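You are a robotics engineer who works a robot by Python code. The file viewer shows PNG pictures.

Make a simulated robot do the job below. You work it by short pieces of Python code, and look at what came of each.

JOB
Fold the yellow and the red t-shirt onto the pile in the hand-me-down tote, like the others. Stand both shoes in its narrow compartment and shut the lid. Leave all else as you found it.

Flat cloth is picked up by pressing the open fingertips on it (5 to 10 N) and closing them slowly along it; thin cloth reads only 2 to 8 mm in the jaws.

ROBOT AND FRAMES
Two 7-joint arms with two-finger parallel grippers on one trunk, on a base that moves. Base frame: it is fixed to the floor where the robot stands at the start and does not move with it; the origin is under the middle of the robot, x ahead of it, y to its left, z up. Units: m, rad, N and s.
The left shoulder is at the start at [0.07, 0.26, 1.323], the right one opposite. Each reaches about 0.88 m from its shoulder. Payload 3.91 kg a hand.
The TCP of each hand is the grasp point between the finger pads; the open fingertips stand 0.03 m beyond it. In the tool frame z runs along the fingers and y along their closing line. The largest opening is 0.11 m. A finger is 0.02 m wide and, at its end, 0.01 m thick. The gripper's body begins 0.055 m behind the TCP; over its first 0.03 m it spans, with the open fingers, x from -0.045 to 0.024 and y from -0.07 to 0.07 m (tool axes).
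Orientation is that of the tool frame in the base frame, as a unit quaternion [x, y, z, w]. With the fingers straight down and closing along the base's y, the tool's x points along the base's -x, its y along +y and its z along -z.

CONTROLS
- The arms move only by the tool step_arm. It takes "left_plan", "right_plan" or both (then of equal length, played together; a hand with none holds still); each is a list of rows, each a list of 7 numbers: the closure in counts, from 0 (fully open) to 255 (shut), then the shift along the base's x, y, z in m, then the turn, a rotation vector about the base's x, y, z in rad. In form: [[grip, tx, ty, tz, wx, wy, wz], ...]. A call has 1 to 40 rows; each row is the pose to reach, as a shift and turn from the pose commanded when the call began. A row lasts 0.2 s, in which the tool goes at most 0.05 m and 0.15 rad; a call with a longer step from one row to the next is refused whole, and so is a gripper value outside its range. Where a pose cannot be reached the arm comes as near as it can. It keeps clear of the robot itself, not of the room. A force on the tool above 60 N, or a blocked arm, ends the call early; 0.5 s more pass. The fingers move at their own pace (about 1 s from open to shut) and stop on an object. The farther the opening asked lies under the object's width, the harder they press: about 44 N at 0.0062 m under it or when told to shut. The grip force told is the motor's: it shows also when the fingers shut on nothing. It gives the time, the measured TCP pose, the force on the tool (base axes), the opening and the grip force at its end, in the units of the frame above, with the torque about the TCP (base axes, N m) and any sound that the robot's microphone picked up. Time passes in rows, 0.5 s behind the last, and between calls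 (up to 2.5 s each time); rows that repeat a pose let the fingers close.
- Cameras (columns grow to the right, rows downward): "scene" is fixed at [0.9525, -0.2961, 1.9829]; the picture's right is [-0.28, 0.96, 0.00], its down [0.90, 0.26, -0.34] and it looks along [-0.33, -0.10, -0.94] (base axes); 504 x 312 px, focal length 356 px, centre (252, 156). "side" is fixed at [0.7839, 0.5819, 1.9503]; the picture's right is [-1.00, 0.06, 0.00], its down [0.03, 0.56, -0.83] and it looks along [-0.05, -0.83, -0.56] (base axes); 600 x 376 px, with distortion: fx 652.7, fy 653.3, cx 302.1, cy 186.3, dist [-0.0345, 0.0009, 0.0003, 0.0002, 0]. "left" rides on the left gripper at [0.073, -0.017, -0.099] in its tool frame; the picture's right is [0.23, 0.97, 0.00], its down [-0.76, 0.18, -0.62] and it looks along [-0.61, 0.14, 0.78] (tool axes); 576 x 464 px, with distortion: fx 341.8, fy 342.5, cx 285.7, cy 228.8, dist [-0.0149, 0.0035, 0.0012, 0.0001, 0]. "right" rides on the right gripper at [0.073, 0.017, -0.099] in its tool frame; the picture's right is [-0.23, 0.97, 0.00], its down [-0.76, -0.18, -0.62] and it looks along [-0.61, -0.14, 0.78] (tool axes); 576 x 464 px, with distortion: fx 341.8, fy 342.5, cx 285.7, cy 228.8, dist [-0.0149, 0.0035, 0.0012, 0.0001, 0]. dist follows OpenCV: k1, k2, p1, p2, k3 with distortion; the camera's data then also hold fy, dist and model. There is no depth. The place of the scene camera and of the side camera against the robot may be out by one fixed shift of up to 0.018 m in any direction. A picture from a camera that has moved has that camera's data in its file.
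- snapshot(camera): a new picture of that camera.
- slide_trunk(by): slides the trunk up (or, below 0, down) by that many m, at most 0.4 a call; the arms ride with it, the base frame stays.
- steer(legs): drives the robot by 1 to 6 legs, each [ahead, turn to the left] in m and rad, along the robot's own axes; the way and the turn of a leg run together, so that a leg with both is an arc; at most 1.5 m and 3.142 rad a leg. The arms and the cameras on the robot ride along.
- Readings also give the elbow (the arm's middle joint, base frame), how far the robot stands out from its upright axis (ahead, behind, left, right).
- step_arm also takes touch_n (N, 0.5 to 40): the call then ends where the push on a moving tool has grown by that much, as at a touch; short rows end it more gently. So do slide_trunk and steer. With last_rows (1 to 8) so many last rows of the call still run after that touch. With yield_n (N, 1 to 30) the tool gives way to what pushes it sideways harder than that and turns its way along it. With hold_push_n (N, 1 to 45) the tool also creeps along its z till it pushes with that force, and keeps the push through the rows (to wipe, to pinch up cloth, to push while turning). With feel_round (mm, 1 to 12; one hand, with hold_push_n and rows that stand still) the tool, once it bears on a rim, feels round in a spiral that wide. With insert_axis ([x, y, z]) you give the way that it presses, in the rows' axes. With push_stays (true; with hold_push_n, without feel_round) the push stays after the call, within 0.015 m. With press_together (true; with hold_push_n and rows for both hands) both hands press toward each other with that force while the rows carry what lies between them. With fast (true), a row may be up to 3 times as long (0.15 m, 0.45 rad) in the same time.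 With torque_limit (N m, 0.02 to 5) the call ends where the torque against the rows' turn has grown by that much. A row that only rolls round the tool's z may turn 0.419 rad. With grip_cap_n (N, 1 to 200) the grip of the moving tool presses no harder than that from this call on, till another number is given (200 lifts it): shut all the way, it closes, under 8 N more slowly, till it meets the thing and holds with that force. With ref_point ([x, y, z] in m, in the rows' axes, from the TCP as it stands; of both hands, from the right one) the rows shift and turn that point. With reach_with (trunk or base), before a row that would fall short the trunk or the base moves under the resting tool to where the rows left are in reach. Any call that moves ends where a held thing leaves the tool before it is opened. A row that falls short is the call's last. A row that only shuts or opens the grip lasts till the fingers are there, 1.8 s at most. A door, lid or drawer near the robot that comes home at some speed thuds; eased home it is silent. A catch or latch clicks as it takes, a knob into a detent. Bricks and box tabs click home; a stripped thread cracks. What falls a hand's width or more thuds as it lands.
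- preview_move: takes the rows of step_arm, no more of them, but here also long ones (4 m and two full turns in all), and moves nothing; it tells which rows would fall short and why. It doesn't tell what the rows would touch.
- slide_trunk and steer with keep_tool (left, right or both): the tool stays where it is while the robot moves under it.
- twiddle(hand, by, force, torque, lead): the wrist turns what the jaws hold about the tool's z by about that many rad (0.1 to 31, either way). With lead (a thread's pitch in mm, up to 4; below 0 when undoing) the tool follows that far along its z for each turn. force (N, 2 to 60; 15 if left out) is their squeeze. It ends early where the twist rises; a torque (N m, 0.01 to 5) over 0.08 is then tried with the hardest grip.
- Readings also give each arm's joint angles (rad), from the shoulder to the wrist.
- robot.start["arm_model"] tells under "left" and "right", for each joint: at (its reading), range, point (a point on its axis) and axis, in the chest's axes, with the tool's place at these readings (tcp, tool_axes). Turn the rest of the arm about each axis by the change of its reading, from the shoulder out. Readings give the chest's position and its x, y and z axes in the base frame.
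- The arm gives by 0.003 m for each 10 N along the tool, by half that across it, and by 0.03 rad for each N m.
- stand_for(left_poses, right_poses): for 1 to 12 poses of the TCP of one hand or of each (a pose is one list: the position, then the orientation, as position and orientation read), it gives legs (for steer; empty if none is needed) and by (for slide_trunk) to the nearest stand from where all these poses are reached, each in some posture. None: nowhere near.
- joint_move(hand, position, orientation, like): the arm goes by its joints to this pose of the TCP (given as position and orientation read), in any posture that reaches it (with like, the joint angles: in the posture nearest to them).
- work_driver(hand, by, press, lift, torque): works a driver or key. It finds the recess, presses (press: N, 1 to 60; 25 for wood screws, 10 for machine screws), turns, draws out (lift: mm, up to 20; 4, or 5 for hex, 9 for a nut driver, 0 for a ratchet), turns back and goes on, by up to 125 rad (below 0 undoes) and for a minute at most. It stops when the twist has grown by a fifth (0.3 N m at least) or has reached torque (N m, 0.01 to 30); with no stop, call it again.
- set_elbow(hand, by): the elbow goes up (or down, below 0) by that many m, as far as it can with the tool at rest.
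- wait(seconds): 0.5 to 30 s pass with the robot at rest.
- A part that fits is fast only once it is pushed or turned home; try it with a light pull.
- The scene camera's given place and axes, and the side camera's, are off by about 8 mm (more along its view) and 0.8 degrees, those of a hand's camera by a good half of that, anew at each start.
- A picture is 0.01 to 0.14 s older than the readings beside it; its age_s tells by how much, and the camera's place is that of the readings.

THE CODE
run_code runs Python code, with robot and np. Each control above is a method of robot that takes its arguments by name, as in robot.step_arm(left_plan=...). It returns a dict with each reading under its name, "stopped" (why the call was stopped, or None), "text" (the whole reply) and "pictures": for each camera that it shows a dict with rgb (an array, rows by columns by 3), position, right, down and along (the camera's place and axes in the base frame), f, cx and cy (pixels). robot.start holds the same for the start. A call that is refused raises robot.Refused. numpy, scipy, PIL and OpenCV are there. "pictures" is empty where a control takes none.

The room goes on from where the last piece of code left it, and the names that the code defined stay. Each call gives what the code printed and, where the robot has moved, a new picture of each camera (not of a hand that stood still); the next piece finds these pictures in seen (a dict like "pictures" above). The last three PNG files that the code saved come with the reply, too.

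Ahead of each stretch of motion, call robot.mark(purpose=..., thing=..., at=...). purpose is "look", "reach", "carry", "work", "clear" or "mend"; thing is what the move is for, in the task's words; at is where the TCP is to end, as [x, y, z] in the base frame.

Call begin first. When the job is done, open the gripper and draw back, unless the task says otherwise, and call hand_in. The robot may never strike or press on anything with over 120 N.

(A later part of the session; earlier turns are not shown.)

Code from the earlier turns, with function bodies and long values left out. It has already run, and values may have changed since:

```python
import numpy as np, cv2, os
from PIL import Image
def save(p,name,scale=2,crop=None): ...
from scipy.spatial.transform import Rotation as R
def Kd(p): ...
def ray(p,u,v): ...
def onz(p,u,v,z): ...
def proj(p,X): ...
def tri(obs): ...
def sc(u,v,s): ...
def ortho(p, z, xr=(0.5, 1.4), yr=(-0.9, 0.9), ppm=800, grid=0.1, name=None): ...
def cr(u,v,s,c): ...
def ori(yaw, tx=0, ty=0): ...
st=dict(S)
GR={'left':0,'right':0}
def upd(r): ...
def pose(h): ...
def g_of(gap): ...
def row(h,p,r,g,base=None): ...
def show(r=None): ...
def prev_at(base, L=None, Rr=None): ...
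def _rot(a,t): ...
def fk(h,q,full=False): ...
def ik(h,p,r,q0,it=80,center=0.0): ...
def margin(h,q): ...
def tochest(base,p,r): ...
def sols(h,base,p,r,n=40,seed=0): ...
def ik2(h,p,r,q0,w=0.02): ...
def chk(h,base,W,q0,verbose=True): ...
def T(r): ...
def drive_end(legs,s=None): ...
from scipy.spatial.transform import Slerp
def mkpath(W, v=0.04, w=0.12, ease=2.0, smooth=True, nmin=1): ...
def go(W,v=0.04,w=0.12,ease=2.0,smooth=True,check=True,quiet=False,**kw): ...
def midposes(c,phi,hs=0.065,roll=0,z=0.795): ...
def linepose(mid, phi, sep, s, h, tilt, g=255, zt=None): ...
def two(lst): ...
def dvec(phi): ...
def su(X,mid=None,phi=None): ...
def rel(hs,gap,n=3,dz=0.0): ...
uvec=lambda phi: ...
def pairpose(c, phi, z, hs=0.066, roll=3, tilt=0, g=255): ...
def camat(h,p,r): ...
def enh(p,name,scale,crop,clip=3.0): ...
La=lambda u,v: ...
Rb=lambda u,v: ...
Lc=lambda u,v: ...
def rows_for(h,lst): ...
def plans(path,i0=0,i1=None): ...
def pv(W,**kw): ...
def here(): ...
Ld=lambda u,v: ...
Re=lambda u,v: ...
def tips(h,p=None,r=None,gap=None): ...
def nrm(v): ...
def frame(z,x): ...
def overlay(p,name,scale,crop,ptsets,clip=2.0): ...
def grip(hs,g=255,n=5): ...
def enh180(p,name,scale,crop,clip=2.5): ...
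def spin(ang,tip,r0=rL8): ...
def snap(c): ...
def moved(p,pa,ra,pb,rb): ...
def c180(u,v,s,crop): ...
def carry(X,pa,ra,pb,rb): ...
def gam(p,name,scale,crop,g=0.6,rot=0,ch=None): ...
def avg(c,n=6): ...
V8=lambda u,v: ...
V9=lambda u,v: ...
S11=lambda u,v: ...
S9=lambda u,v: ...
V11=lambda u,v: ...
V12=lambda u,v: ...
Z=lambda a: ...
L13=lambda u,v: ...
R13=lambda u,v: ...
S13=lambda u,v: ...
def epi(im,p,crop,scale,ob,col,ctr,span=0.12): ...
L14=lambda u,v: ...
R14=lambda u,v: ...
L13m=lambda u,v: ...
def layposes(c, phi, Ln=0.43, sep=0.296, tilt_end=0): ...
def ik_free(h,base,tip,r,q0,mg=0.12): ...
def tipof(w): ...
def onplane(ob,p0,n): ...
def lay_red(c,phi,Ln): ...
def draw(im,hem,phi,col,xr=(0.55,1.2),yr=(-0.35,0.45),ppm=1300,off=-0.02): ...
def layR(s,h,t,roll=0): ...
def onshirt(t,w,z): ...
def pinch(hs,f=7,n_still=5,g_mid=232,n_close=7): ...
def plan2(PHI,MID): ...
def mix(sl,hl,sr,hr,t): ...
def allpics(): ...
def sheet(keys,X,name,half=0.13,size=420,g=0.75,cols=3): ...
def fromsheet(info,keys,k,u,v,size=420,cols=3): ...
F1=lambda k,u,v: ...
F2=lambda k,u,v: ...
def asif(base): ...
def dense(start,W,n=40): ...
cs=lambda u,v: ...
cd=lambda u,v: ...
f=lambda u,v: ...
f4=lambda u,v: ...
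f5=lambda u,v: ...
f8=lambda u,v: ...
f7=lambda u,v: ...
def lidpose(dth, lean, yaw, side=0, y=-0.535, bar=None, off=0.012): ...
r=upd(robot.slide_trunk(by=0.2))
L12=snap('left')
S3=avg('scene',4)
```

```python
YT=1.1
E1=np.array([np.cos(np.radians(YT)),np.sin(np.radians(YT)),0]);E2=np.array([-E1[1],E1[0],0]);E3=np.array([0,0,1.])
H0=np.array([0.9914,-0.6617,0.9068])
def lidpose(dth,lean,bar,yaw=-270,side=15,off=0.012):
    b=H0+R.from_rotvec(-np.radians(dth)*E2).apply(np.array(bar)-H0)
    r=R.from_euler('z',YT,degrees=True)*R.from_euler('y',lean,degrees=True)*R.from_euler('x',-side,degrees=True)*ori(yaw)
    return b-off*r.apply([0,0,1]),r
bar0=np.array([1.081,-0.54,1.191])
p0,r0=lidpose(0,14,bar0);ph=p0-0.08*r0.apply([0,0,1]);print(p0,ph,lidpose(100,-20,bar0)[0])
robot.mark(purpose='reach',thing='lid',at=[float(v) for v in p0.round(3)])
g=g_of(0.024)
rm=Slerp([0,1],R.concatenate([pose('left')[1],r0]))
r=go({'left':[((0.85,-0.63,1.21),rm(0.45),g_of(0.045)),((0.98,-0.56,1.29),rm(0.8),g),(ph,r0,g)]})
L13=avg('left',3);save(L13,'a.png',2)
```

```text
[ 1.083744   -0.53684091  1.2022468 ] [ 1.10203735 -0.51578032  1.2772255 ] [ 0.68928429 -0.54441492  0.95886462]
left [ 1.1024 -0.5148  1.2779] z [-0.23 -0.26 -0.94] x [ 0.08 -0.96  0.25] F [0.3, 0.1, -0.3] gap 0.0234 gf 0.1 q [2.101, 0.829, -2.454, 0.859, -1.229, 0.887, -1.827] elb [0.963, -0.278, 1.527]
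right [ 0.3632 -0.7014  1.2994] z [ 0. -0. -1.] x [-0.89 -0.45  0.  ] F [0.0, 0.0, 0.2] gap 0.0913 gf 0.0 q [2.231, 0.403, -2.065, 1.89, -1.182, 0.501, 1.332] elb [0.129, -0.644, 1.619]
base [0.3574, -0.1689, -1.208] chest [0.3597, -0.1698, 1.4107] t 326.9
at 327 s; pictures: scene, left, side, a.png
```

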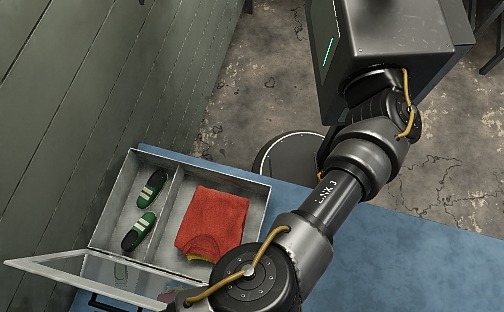

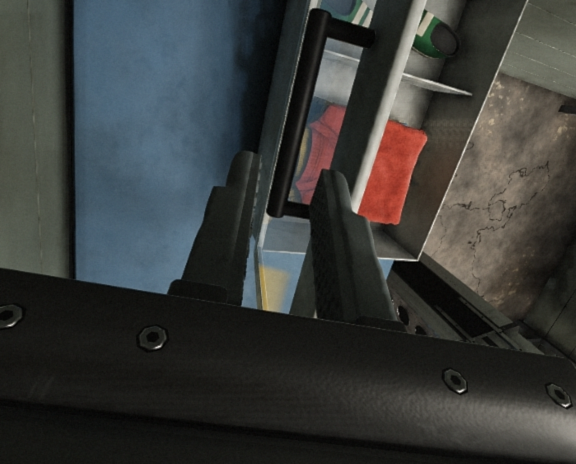

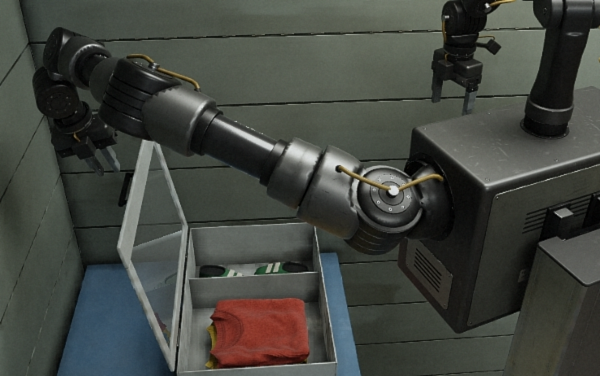

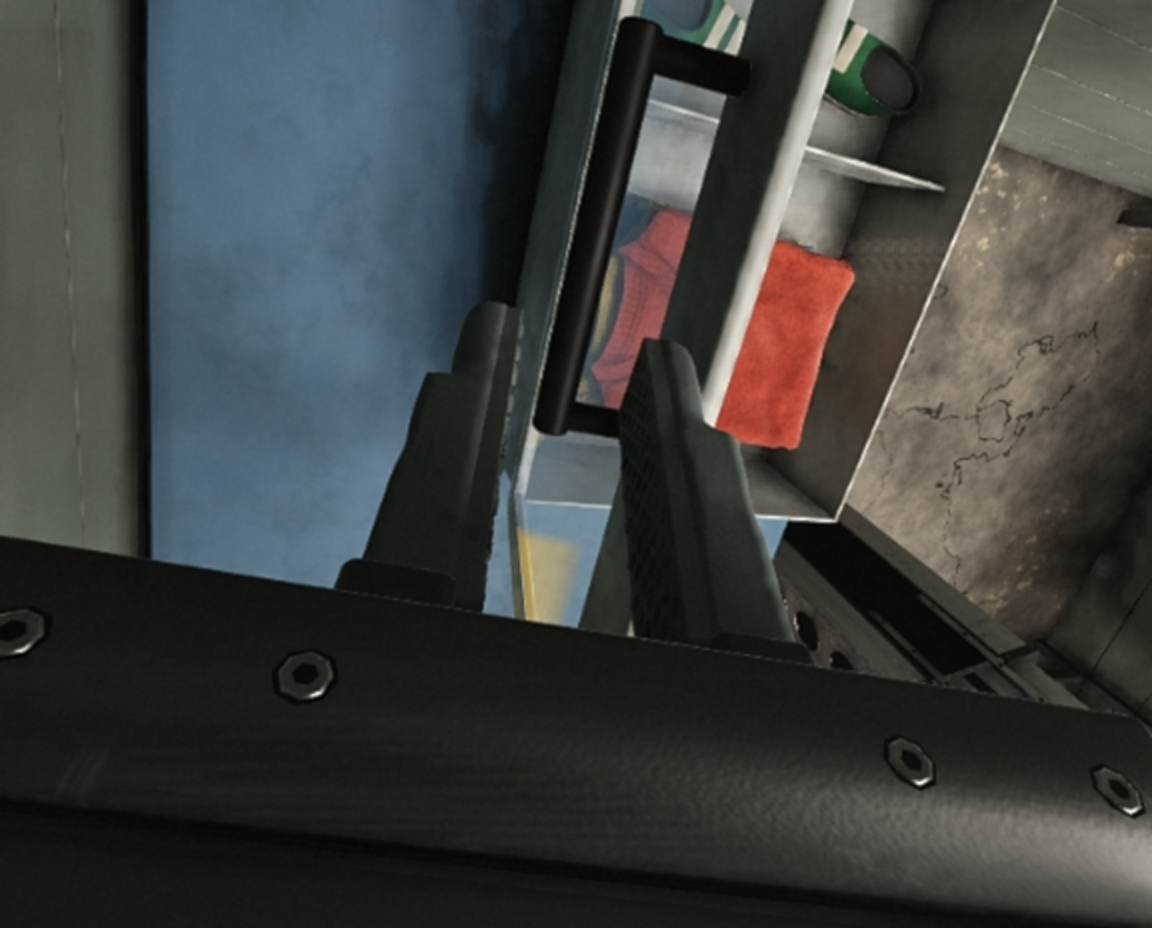

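```python
f13=lambda u,v:(L13,)+cr(u,v,2,(0,0))
print('-y end',tri([f13(640,28),cd(197,484)]),tri([f13(640,28),cs(627,474)]))
print('+y end',tri([f13(549,427),cd(145,698)]))
for z in (1.185,1.191,1.197):
    a=onz(*f13(640,28),z);b=onz(*f13(549,427),z)
    print(z,a.round(4),b.round(4),'len',np.linalg.norm(a-b).round(4),'dia',np.linalg.norm(onz(*f13(582,198),z)-onz(*f13(619,207),z)).round(4),'post base',onz(*f13(748,79),z+0.005).round(4))
print('lid edge outer/inner',[onz(*f13(*uv),1.228).round(4) for uv in ((822,3),(853,3),(703,405),(722,410))])
pp,rr=pose('left')
for uv in ((520,308),(643,339)):
    o,d=ray(*f13(*uv));o=rr.inv().apply(o-pp);d=rr.inv().apply(d)
    print(uv,(o+d*(0.01-o[0])/d[0]).round(4))
print('bar in tool',rr.inv().apply((onz(*f13(640,28),1.191)+onz(*f13(549,427),1.191))/2-pp).round(4))
print('near rim',[onz(*f13(*uv),0.902).round(4) for uv in ((1052,5),(837,520))],'back left',onz(*f13(524,502),0.902).round(4))
gam(L13,'a.png',4,(240,0,440,260),0.55)
```

```text
-y end (array([ 1.082 , -0.5948,  1.2   ]), [0.0013, 0.0013]) (array([ 1.0795, -0.5995,  1.2023]), [0.0047, 0.0047])
+y end (array([ 1.0795, -0.4863,  1.1978]), [0.0013, 0.0013])
1.185 [ 1.0753 -0.5985  1.185 ] [ 1.0734 -0.4817  1.185 ] len 0.1168 dia 0.0118 post base [ 1.0421 -0.5947  1.19  ]
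1.191 [ 1.0775 -0.5973  1.191 ] [ 1.0757 -0.484   1.191 ] len 0.1133 dia 0.0115 post base [ 1.0454 -0.5936  1.196 ]
1.197 [ 1.0797 -0.5961  1.197 ] [ 1.0779 -0.4863  1.197 ] len 0.1098 dia 0.0111 post base [ 1.0486 -0.5925  1.202 ]
lid edge outer/inner [array([ 1.0503, -0.6067,  1.228 ]), array([ 1.0425, -0.609 ,  1.228 ]), array([ 1.0469, -0.51  ,  1.228 ]), array([ 1.0405, -0.5094,  1.228 ])]
(520, 308) [ 0.01   -0.0137  0.0289]
(643, 339) [0.01   0.0122 0.0267]
bar in tool [0.0009 0.0046 0.0942]
near rim [array([ 0.6517, -0.7632,  0.902 ]), array([ 0.643 , -0.3086,  0.902 ])] back left [ 0.9738 -0.3033  0.902 ]
at 327 s; pictures: a.png
```

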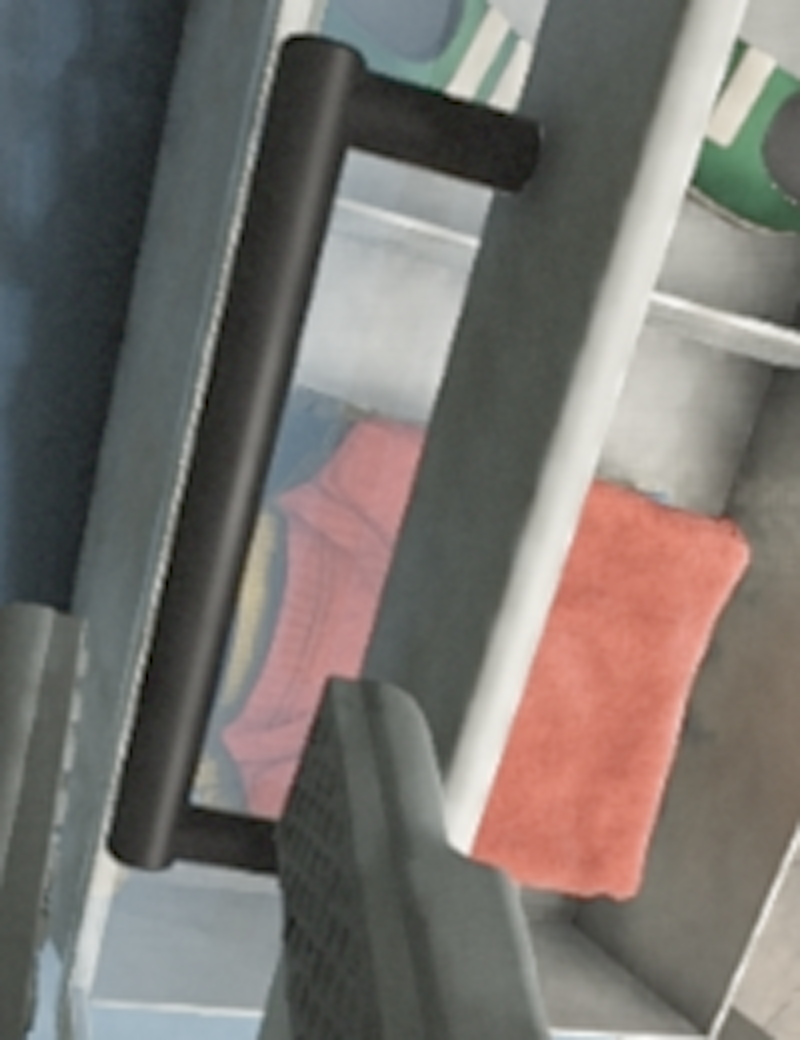

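```python
bar0=np.array([1.0797,-0.541,1.198]);OFF=0.011
p0,r0=lidpose(0,14,bar0,off=OFF)
r=go({'left':[(p0-0.05*r0.apply([0,0,1]),r0,GR['left']),(p0,r0,GR['left'])]},v=0.018)
L14=avg('left',3)
f=np.linalg.norm(st['left_wrist_force'])
if not r['stopped'] and f<2.5:
    r=upd(robot.step_arm(left_plan=[[255,0,0,0,0,0,0]],grip_cap_n=12));GR['left']=255;show(r)
L15=avg('left',3);gam(L14,'a.png',2,(0,0,576,340),0.6);gam(L15,'b.png',2,(0,0,576,340),0.6)
```

```text
left [ 1.0822 -0.5389  1.2081] z [-0.23 -0.26 -0.94] x [ 0.08 -0.96  0.25] F [0.5, 0.2, 0.1] gap 0.0234 gf 0.1 q [1.929, 0.881, -2.239, 0.953, -1.147, 0.702, -1.719] elb [0.974, -0.279, 1.483]
right [ 0.3633 -0.7017  1.2994] z [ 0. -0. -1.] x [-0.89 -0.45  0.  ] F [0.0, 0.2, 0.1] gap 0.0913 gf 0.1 q [2.232, 0.403, -2.065, 1.89, -1.183, 0.503, 1.332] elb [0.129, -0.644, 1.619]
base [0.3574, -0.1689, -1.208] chest [0.3599, -0.17, 1.4102] t 328.7
left [ 1.0816 -0.5386  1.2086] z [-0.23 -0.27 -0.94] x [ 0.08 -0.96  0.25] F [-0.1, 0.1, 0.8] gap 0.0117 gf 17.1 q [1.929, 0.881, -2.238, 0.953, -1.148, 0.702, -1.719] elb [0.974, -0.279, 1.483]
right [ 0.363  -0.7014  1.2995] z [ 0.   -0.01 -1.  ] x [-0.89 -0.45  0.  ] F [-0.1, 0.2, 0.1] gap 0.0913 gf 0.1 q [2.232, 0.401, -2.065, 1.89, -1.183, 0.503, 1.332] elb [0.129, -0.644, 1.619]
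base [0.3574, -0.1689, -1.208] chest [0.3595, -0.1697, 1.4102] t 330.1
at 330 s; pictures: scene, left, side, a.png, b.png
```

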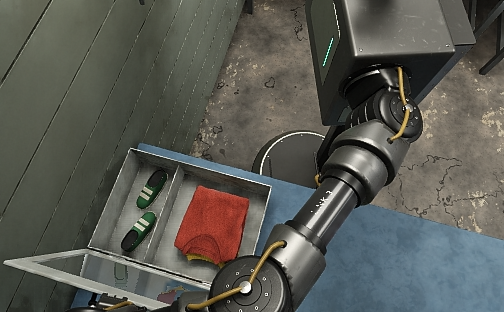

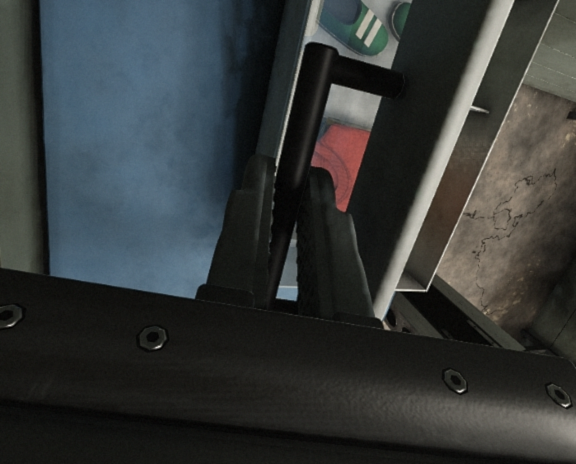

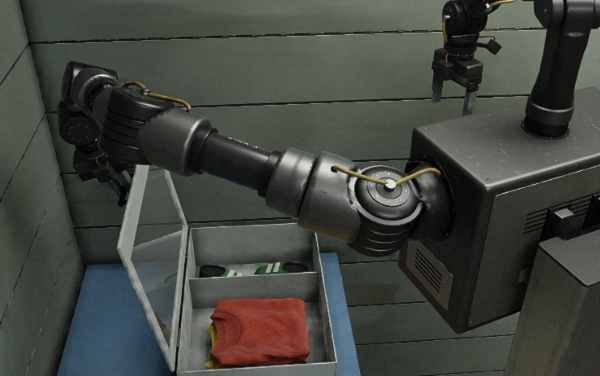

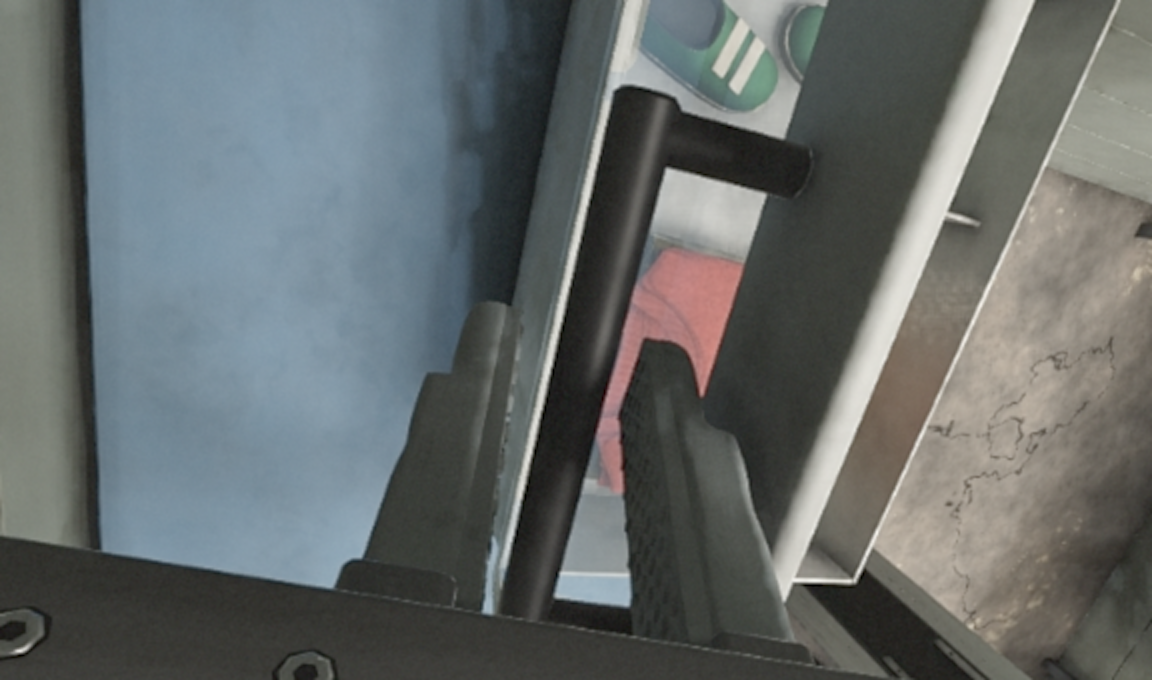

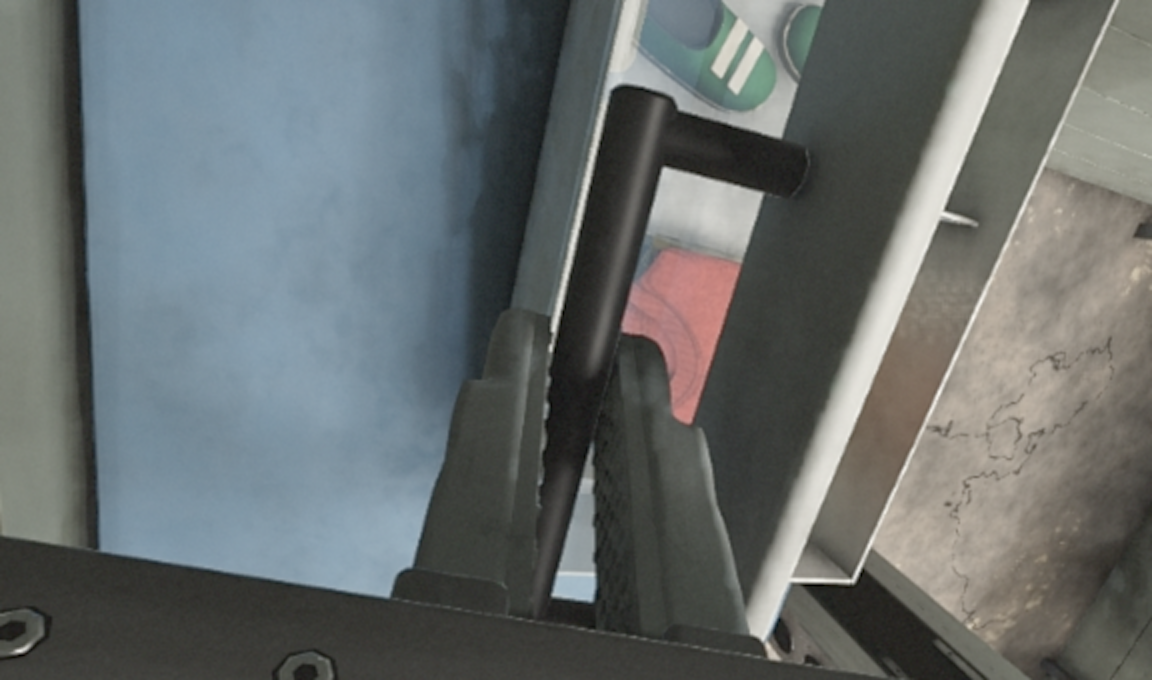

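```python
f14=lambda u,v:(L14,)+cr(u,v,2,(0,0))
e,er=tri([f13(641,19),f14(646,90)]);print('end',e,er)
print('post base',tri([f13(749,78),f14(810,172)]))
pp,rr=pose('left');print('bar at my y in tool',rr.inv().apply(e+E2*0.057-[0,0,0.004]-pp).round(4))
for z in (1.194,1.198,1.202):
    print(z,np.linalg.norm(onz(*f14(590,200),z)-onz(*f14(655,215),z)).round(4),np.linalg.norm(onz(*f13(582,198),z)-onz(*f13(619,207),z)).round(4))
bar1=pp+OFF*rr.apply([0,0,1]);print(bar1)
def arc(ts,k=0.42):
    return [lidpose(t,14-k*t,bar1,off=OFF)+(255,) for t in ts]
print(pv({'left':arc(np.arange(5,103,5))},v=0.03))
print([a[0].round(3) for a in arc([0,25,50,75,95,100])])
```

```text
end [ 1.0767 -0.6     1.1862] [0.0007, 0.0007]
post base (array([ 1.0448, -0.5941,  1.1954]), [0.0, 0.0])
bar at my y in tool [-0.0029 -0.0004  0.0273]
1.194 0.0129 0.0113
1.198 0.0125 0.0111
1.202 0.012 0.0108
[ 1.07910397 -0.54151572  1.19829134]
20 rows: every row is in reach
[array([ 1.082, -0.539,  1.209]), array([ 0.948, -0.541,  1.22 ]), array([ 0.822, -0.544,  1.174]), array([ 0.728, -0.545,  1.079]), array([ 0.686, -0.546,  0.981]), array([ 0.681, -0.546,  0.954])]
at 330 s; pictures: scene, side
```

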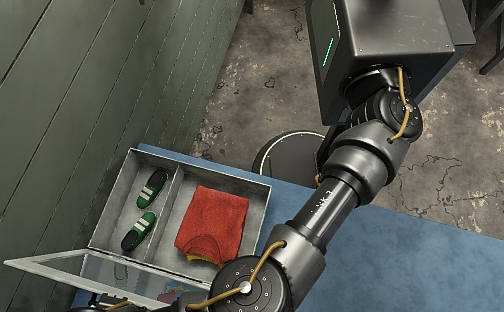

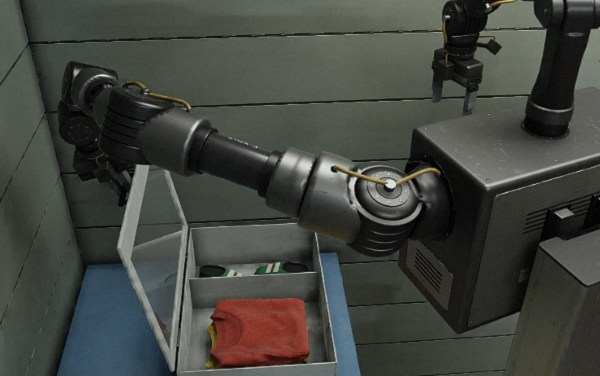

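```python
D2=avg('side',6)
gam(D2,'a.png',9,(80,130,170,230),0.5)
im=np.array(Image.open('a.png'))
for X in tips('left'):
    uv=proj(D2,X)[0];cv2.circle(im,(int((uv[0]-80+.5)*9),int((uv[1]-130+.5)*9)),4,(255,0,0),-1)
Image.fromarray(im).save('a.png')
gam(L13,'b.png',8,(255,185,335,230),0.5);gam(L14,'c.png',8,(240,275,330,320),0.5)
```

```text
at 330 s; pictures: a.png, b.png, c.png
```

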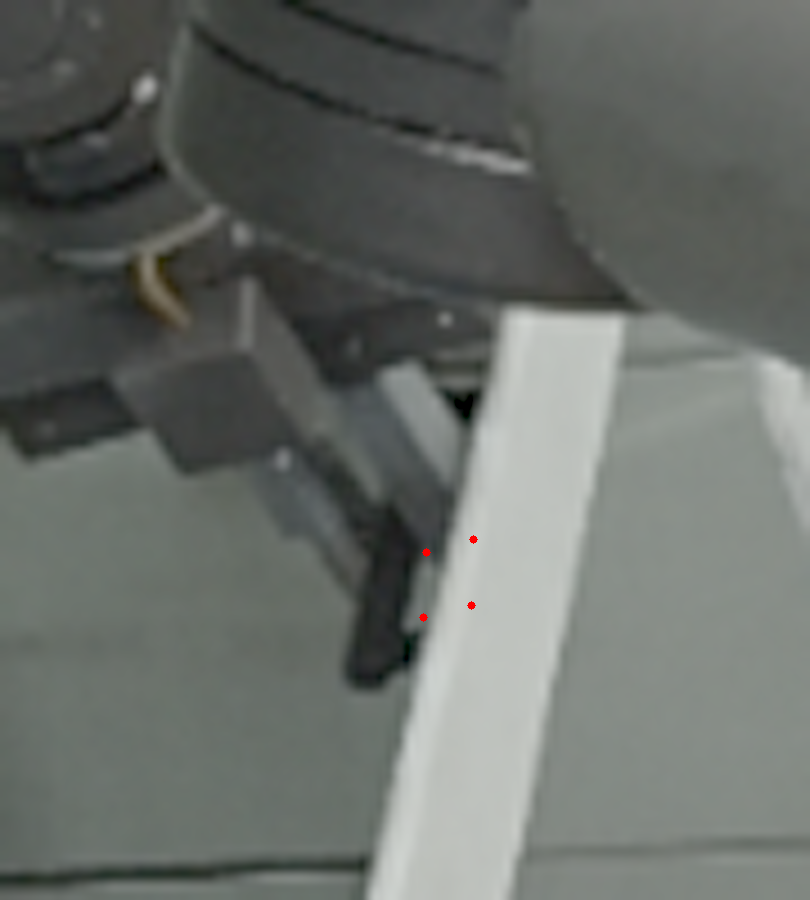

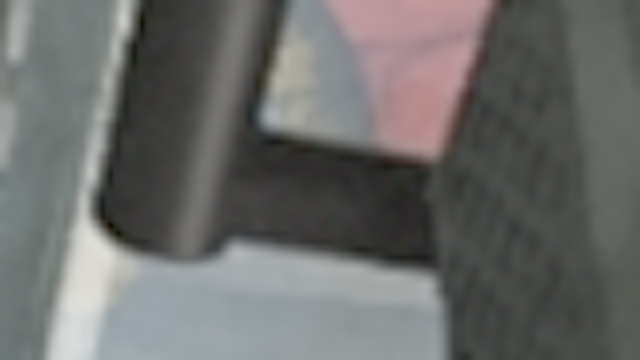

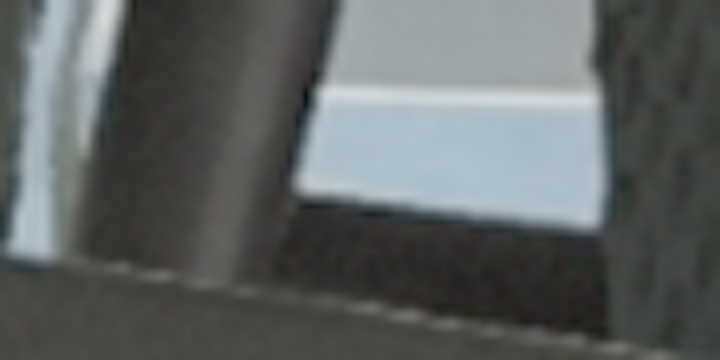

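```python
a=lambda u,v:(L13,)+cr(u,v,8,(255,185)); b=lambda u,v:(L14,)+cr(u,v,8,(240,275))
print('corner',tri([a(256,128),b(295,192)]))
def plane(o1,o2,rad):
    o,d1=ray(*o1);_,d2=ray(*o2);n=nrm(np.cross(d1,d2));n=n if n[1]>0 else -n
    return n,n@o+rad
for rad in (0.0045,0.005):
    Pl=[plane(a(270,131),a(430,161),rad),plane(a(230,238),a(430,263),-rad),plane(b(300,193),b(595,229),rad)]
    A=np.array([n[1:] for n,c in Pl]);B=np.array([c-n[0]*1.076 for n,c in Pl])
    s=np.linalg.lstsq(A,B,rcond=None)[0];print(rad,s.round(4),(A@s-B).round(4))
for z in (1.188,1.192,1.196,1.2):
    X=(onz(*f14(622,207),z));print(z,X.round(4),rr.inv().apply(X+E2*(-0.5415-X[1])-pp).round(4))
```

```text
corner (array([ 1.071 , -0.4943,  1.1932]), [0.0005, 0.0005])
0.0045 [-0.4903  1.1945] [ 0. -0.  0.]
0.005 [-0.4906  1.1957] [-0.0005  0.0006 -0.0001]
1.188 [ 1.077  -0.5796  1.188 ] [-0.0028  0.0002  0.0213]
1.192 [ 1.0786 -0.5797  1.192 ] [-0.0017 -0.0004  0.0172]
1.196 [ 1.0802 -0.5798  1.196 ] [-0.0006 -0.0009  0.0131]
1.2 [ 1.0819 -0.58    1.2   ] [ 0.0006 -0.0015  0.0089]
at 330 s; pictures: none, as the robot has not moved
```

```python
OFF=0.014;bar1=pp+OFF*rr.apply([0,0,1]);KK=0.46
def arc(ts): return [lidpose(t,14-KK*t,bar1,off=OFF)+(255,) for t in ts]
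print(pv({'left':arc(np.arange(5,104,4))},v=0.03))
robot.mark(purpose='work',thing='lid',at=[float(v) for v in arc([100])[0][0].round(3)])
r=go({'left':arc(np.arange(5,51,5))},v=0.025)
print(st['left_wrist_force'],st.get('left_wrist_torque'),st.get('sound'))
L16=avg('left',3);gam(L16,'a.png',2,(0,0,576,340),0.6)
```

```text
21 rows: every row is in reach
left [ 0.8232 -0.5432  1.1747] z [ 0.16 -0.26 -0.95] x [-0.02 -0.97  0.26] F [-1.4, 2.1, 2.6] gap 0.0117 gf 17.5 q [1.925, 0.738, -2.033, 2.098, -1.232, -0.19, -0.616] elb [0.947, -0.327, 1.501]
right [ 0.3627 -0.7012  1.2996] z [ 0.   -0.01 -1.  ] x [-0.89 -0.45  0.  ] F [-0.2, -0.1, 0.1] gap 0.0913 gf 0.0 q [2.232, 0.403, -2.065, 1.89, -1.182, 0.503, 1.332] elb [0.129, -0.644, 1.619]
base [0.3574, -0.1689, -1.208] chest [0.3592, -0.1695, 1.4105] t 333.6
[-1.4, 2.1, 2.6] None None
at 334 s; pictures: scene, left, side, a.png
```

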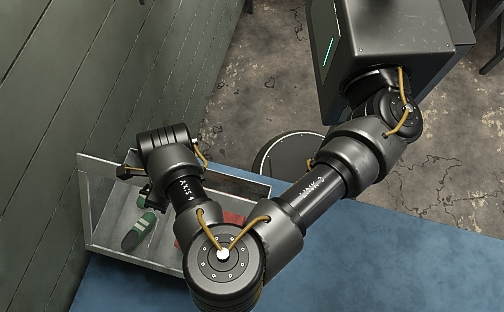

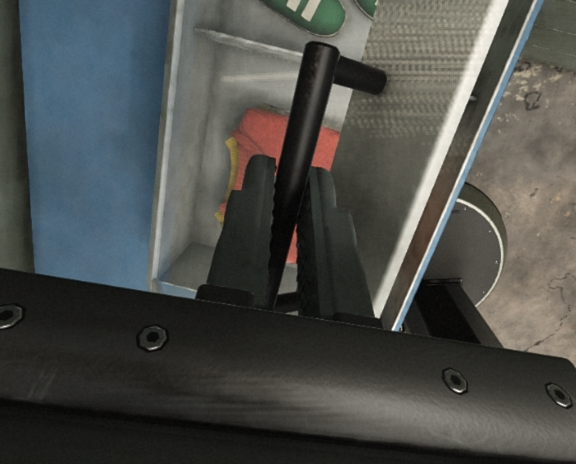

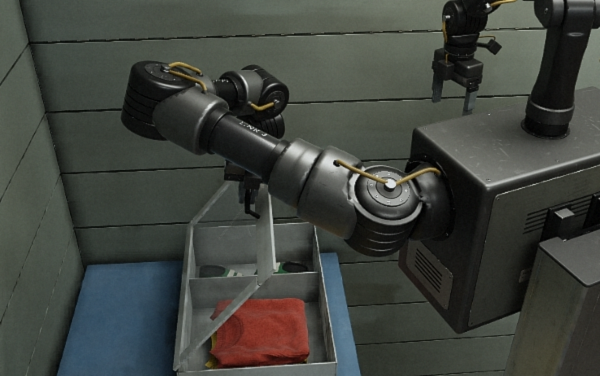

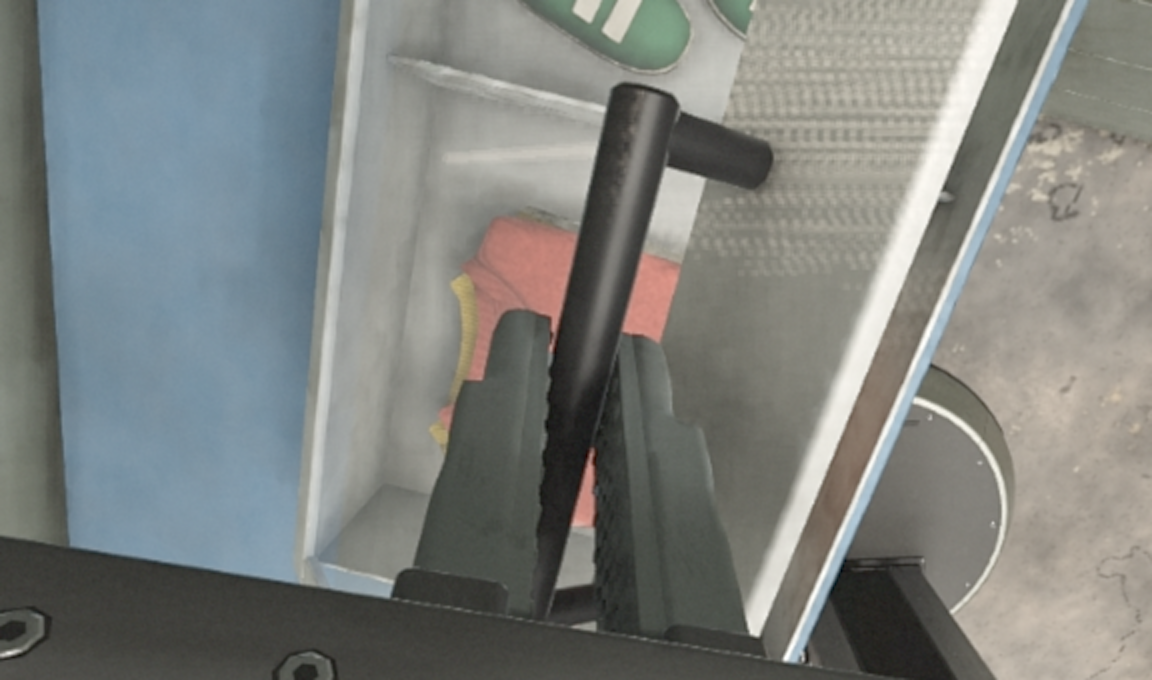

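```python
r=go({'left':arc(np.arange(55,96,5))},v=0.025)
print(st['left_wrist_force'])
if not r['stopped'] and np.linalg.norm(st['left_wrist_force'])<10:
    r=upd(robot.step_arm(left_plan=[row('left',p,q,255) for p,q,_ in arc(np.arange(96,103.6,0.75))],touch_n=5));show(r)
    print([l for l in r['text'].split('\n') if 'sound' in l.lower() or 'heard' in l.lower() or 'micro' in l.lower()])
L17=avg('left',3);gam(L17,'a.png',2,(0,0,576,340),0.7)
D3=avg('side',4);gam(D3,'b.png',5,(150,200,370,376),0.7)
```

```text
left [ 0.6844 -0.5462  0.9816] z [ 0.48 -0.25 -0.84] x [-0.11 -0.97  0.22] F [-4.8, 1.6, 0.2] gap 0.0113 gf 11.3 q [1.527, -0.052, -2.377, 1.845, -1.33, -0.515, 0.038] elb [0.722, -0.509, 1.372]
right [ 0.3621 -0.7013  1.2996] z [ 0.   -0.01 -1.  ] x [-0.89 -0.45 -0.  ] F [-0.2, 0.0, 0.1] gap 0.0913 gf 0.1 q [2.231, 0.401, -2.065, 1.89, -1.182, 0.501, 1.332] elb [0.129, -0.644, 1.619]
base [0.3574, -0.1689, -1.208] chest [0.3585, -0.1696, 1.4107] t 336.4
[-4.8, 1.6, 0.2]
STOPPED stopped in row 6 (left hand): the force on the tool changed by as much as was asked; the commanded pose now lies on the row's line, as far along as the tool got
left [ 0.6808 -0.5463  0.9645] z [ 0.5  -0.25 -0.83] x [-0.12 -0.97  0.22] F [-1.7, -1.3, -0.8] gap 0.0113 gf 11.2 q [1.478, -0.089, -2.4, 1.784, -1.347, -0.527, 0.044] elb [0.708, -0.51, 1.353]
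right [ 0.3627 -0.7018  1.2994] z [ 0. -0. -1.] x [-0.89 -0.45  0.  ] F [-0.2, 0.1, 0.0] gap 0.0913 gf 0.0 q [2.231, 0.401, -2.065, 1.89, -1.182, 0.501, 1.332] elb [0.13, -0.644, 1.619]
base [0.3575, -0.169, -1.206] chest [0.359, -0.1702, 1.4107] t 338.1
[]
at 338 s; pictures: scene, left, side, a.png, b.png
```

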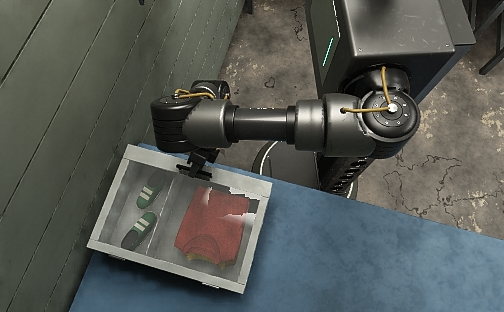

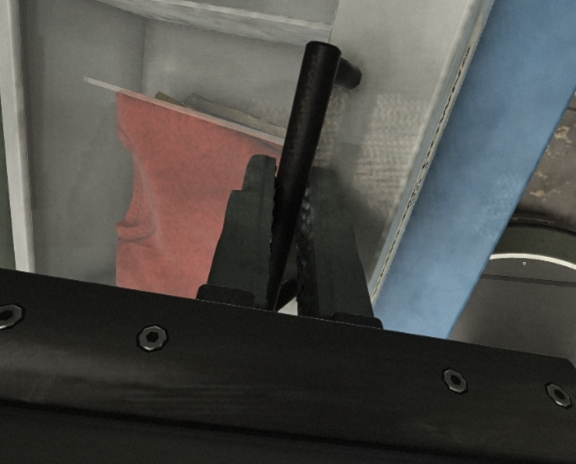

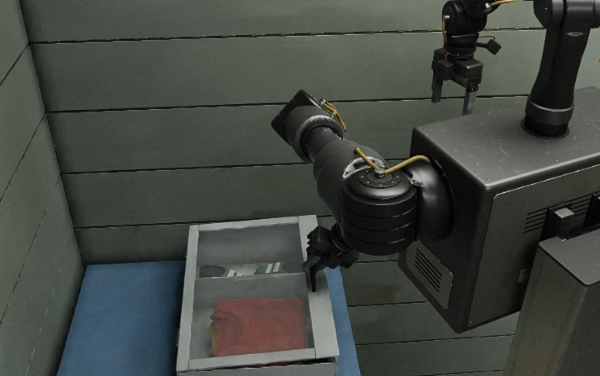

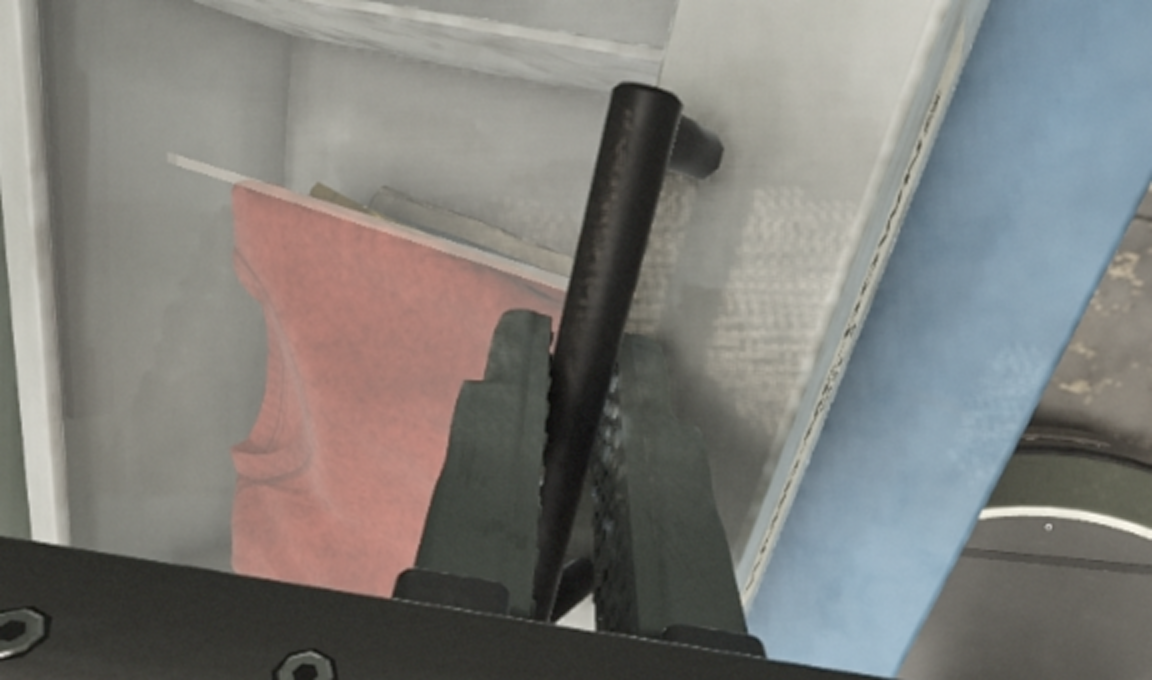

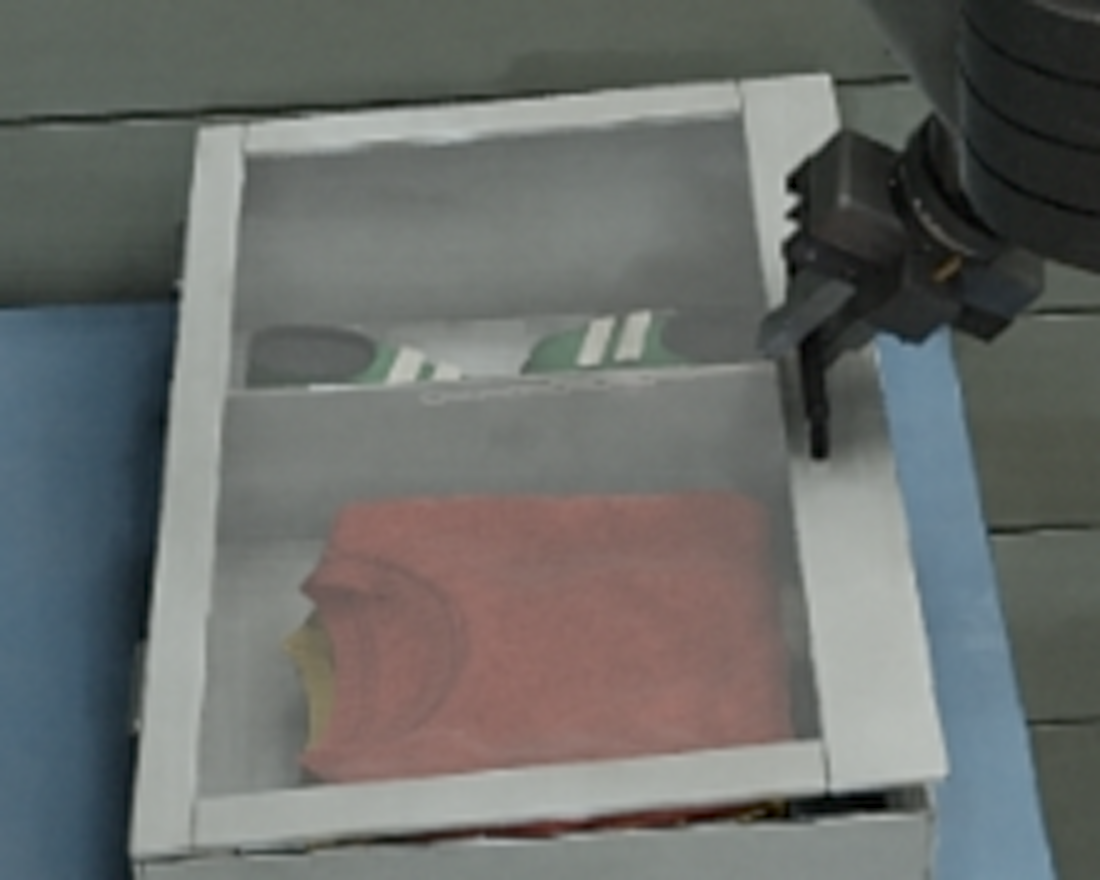

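```python
r=upd(robot.step_arm(left_plan=[row('left',p,q,255) for p,q,_ in arc(np.arange(98.8,103.0,0.6))],touch_n=8));show(r)
print(r['text'][:900])
D3=avg('side',4);gam(D3,'b.png',5,(150,200,370,376),0.7)
```

```text
STOPPED stopped in row 7 (left hand): the force on the tool changed by as much as was asked; the commanded pose now lies on the row's line, as far along as the tool got
left [ 0.6785 -0.5464  0.9495] z [ 0.52 -0.25 -0.81] x [-0.12 -0.97  0.22] F [-2.3, -1.8, -0.1] gap 0.0113 gf 11.1 q [1.436, -0.115, -2.419, 1.724, -1.356, -0.536, 0.038] elb [0.698, -0.509, 1.337]
right [ 0.3628 -0.7018  1.2992] z [ 0. -0. -1.] x [-0.89 -0.45  0.  ] F [-0.2, 0.2, 0.0] gap 0.0913 gf 0.1 q [2.231, 0.403, -2.065, 1.89, -1.182, 0.501, 1.332] elb [0.13, -0.645, 1.619]
base [0.3574, -0.169, -1.206] chest [0.3591, -0.1702, 1.4107] t 340.0
time: 340.0
left_position: [0.6785, -0.5464, 0.9495]
left_orientation: [-0.653, 0.693, -0.284, 0.109]
left_wrist_force: [-2.3, -1.8, -0.1]
left_ft_torque: [0.06, -0.06, 0.13]
left_finger_gap: 0.0113
left_finger_force: 11.1
left_joint angles: [1.436, -0.115, -2.419, 1.724, -1.356, -0.536, 0.038]
left_elbow: [0.698, -0.509, 1.337]
right_position: [0.3628, -0.7018, 1.2992]
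right_orientation: [-0.232, 0.973, -0.002, 0.0]
right_wrist_force: [-0.2, 0.2, 0.0]
right_ft_torque: [-0.03, -0.04, -0.01]
right_finger_gap: 0.0913
right_finger_force: 0.1
right_joint angles: [2.231, 0.403, -2.065, 1.89, -1.182, 0.501, 1.332]
right_elbow: [0.13, -0.645, 1.619]
left joints allow a turn about the tool's z of: [2.967, -2.967]
trunk travel left (down, up): [-0.921, 0.019]
robot x, y, heading: [0.3574, -0.169, -1.206]
stands out: [0.56, 0.28, 0.32, 0.46]
chest position: [0.3591, -0.1702, 1.4107]
chest axes: [[
at 340 s; pictures: scene, left, side, b.png
```

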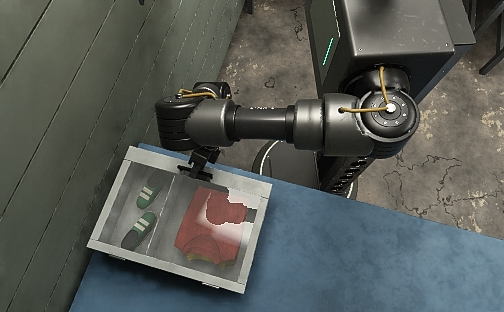

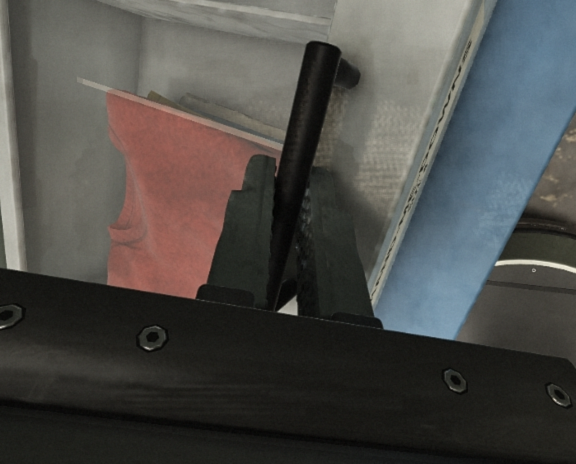

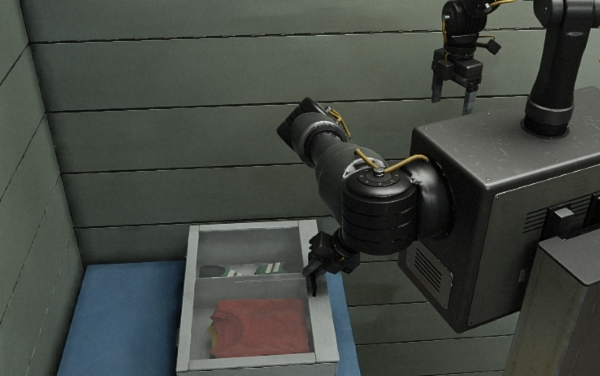

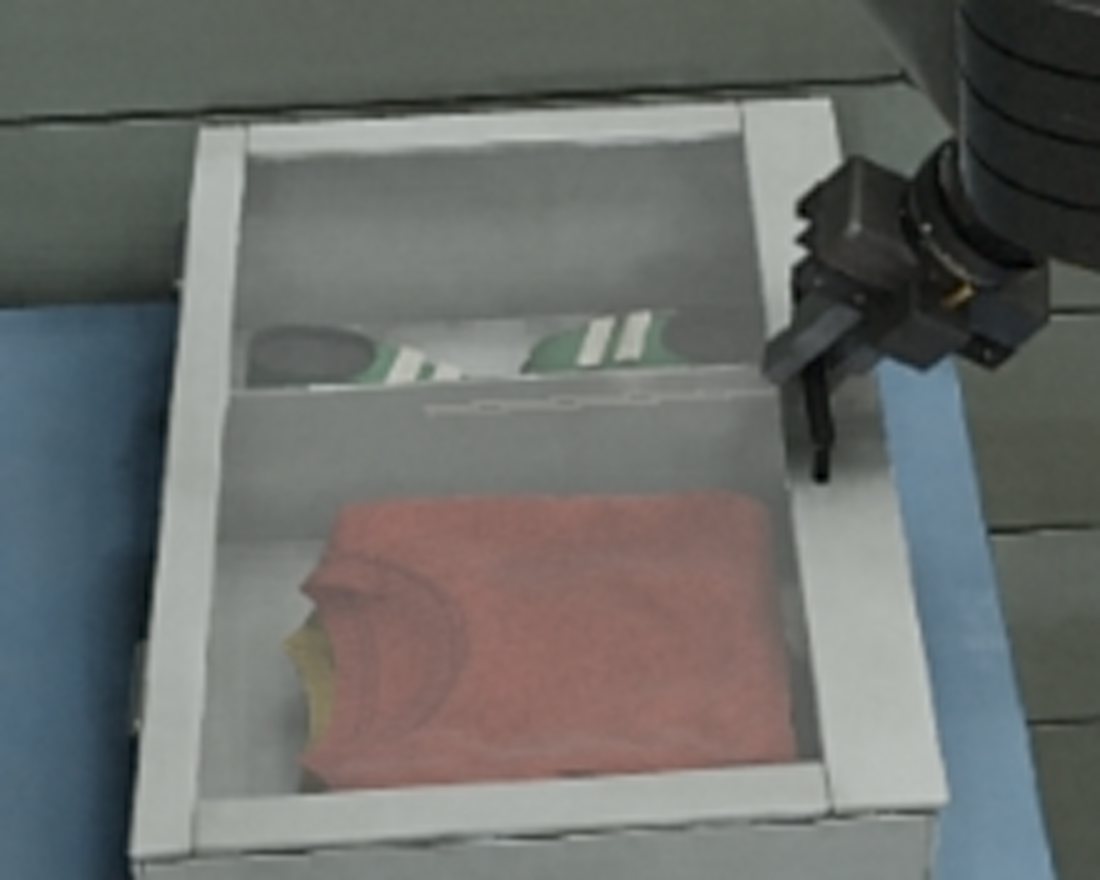

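```python
robot.mark(purpose='clear',thing='lid',at=[0.62,-0.52,1.15])
r=rel(['left'],0.022,n=2)
p,q=pose('left');zz=q.apply([0,0,1])
r=go({'left':[(p-0.03*zz,q,GR['left']),(p-0.08*zz+[0,0,0.01],q,g_of(0.06)),((0.62,-0.52,1.15),ori(-265),g_of(0.09))]},v=0.035)
S4=avg('scene',6);D4=avg('side',6)
gam(S4,'a.png',5,(70,120,290,312),0.8);gam(D4,'b.png',5,(150,200,370,376),0.7)
L18=avg('left',3);R18=avg('right',3);Image.fromarray(np.hstack([L18['rgb'],R18['rgb']])).save('c.png')
```

```text
left [ 0.6202 -0.5205  1.1498] z [-0.  0. -1.] x [ 0.09 -1.   -0.  ] F [0.3, -0.2, 0.0] gap 0.0913 gf 0.0 q [1.915, 0.26, -2.037, 2.138, -1.079, 0.091, -0.026] elb [0.82, -0.451, 1.523]
right [ 0.3631 -0.7017  1.2993] z [ 0. -0. -1.] x [-0.89 -0.45  0.  ] F [-0.3, 0.2, 0.1] gap 0.0913 gf 0.0 q [2.232, 0.403, -2.065, 1.89, -1.182, 0.503, 1.332] elb [0.129, -0.644, 1.619]
base [0.3574, -0.1689, -1.208] chest [0.3596, -0.1701, 1.4103] t 343.5
at 344 s; pictures: scene, left, side, a.png, b.png, c.png
```

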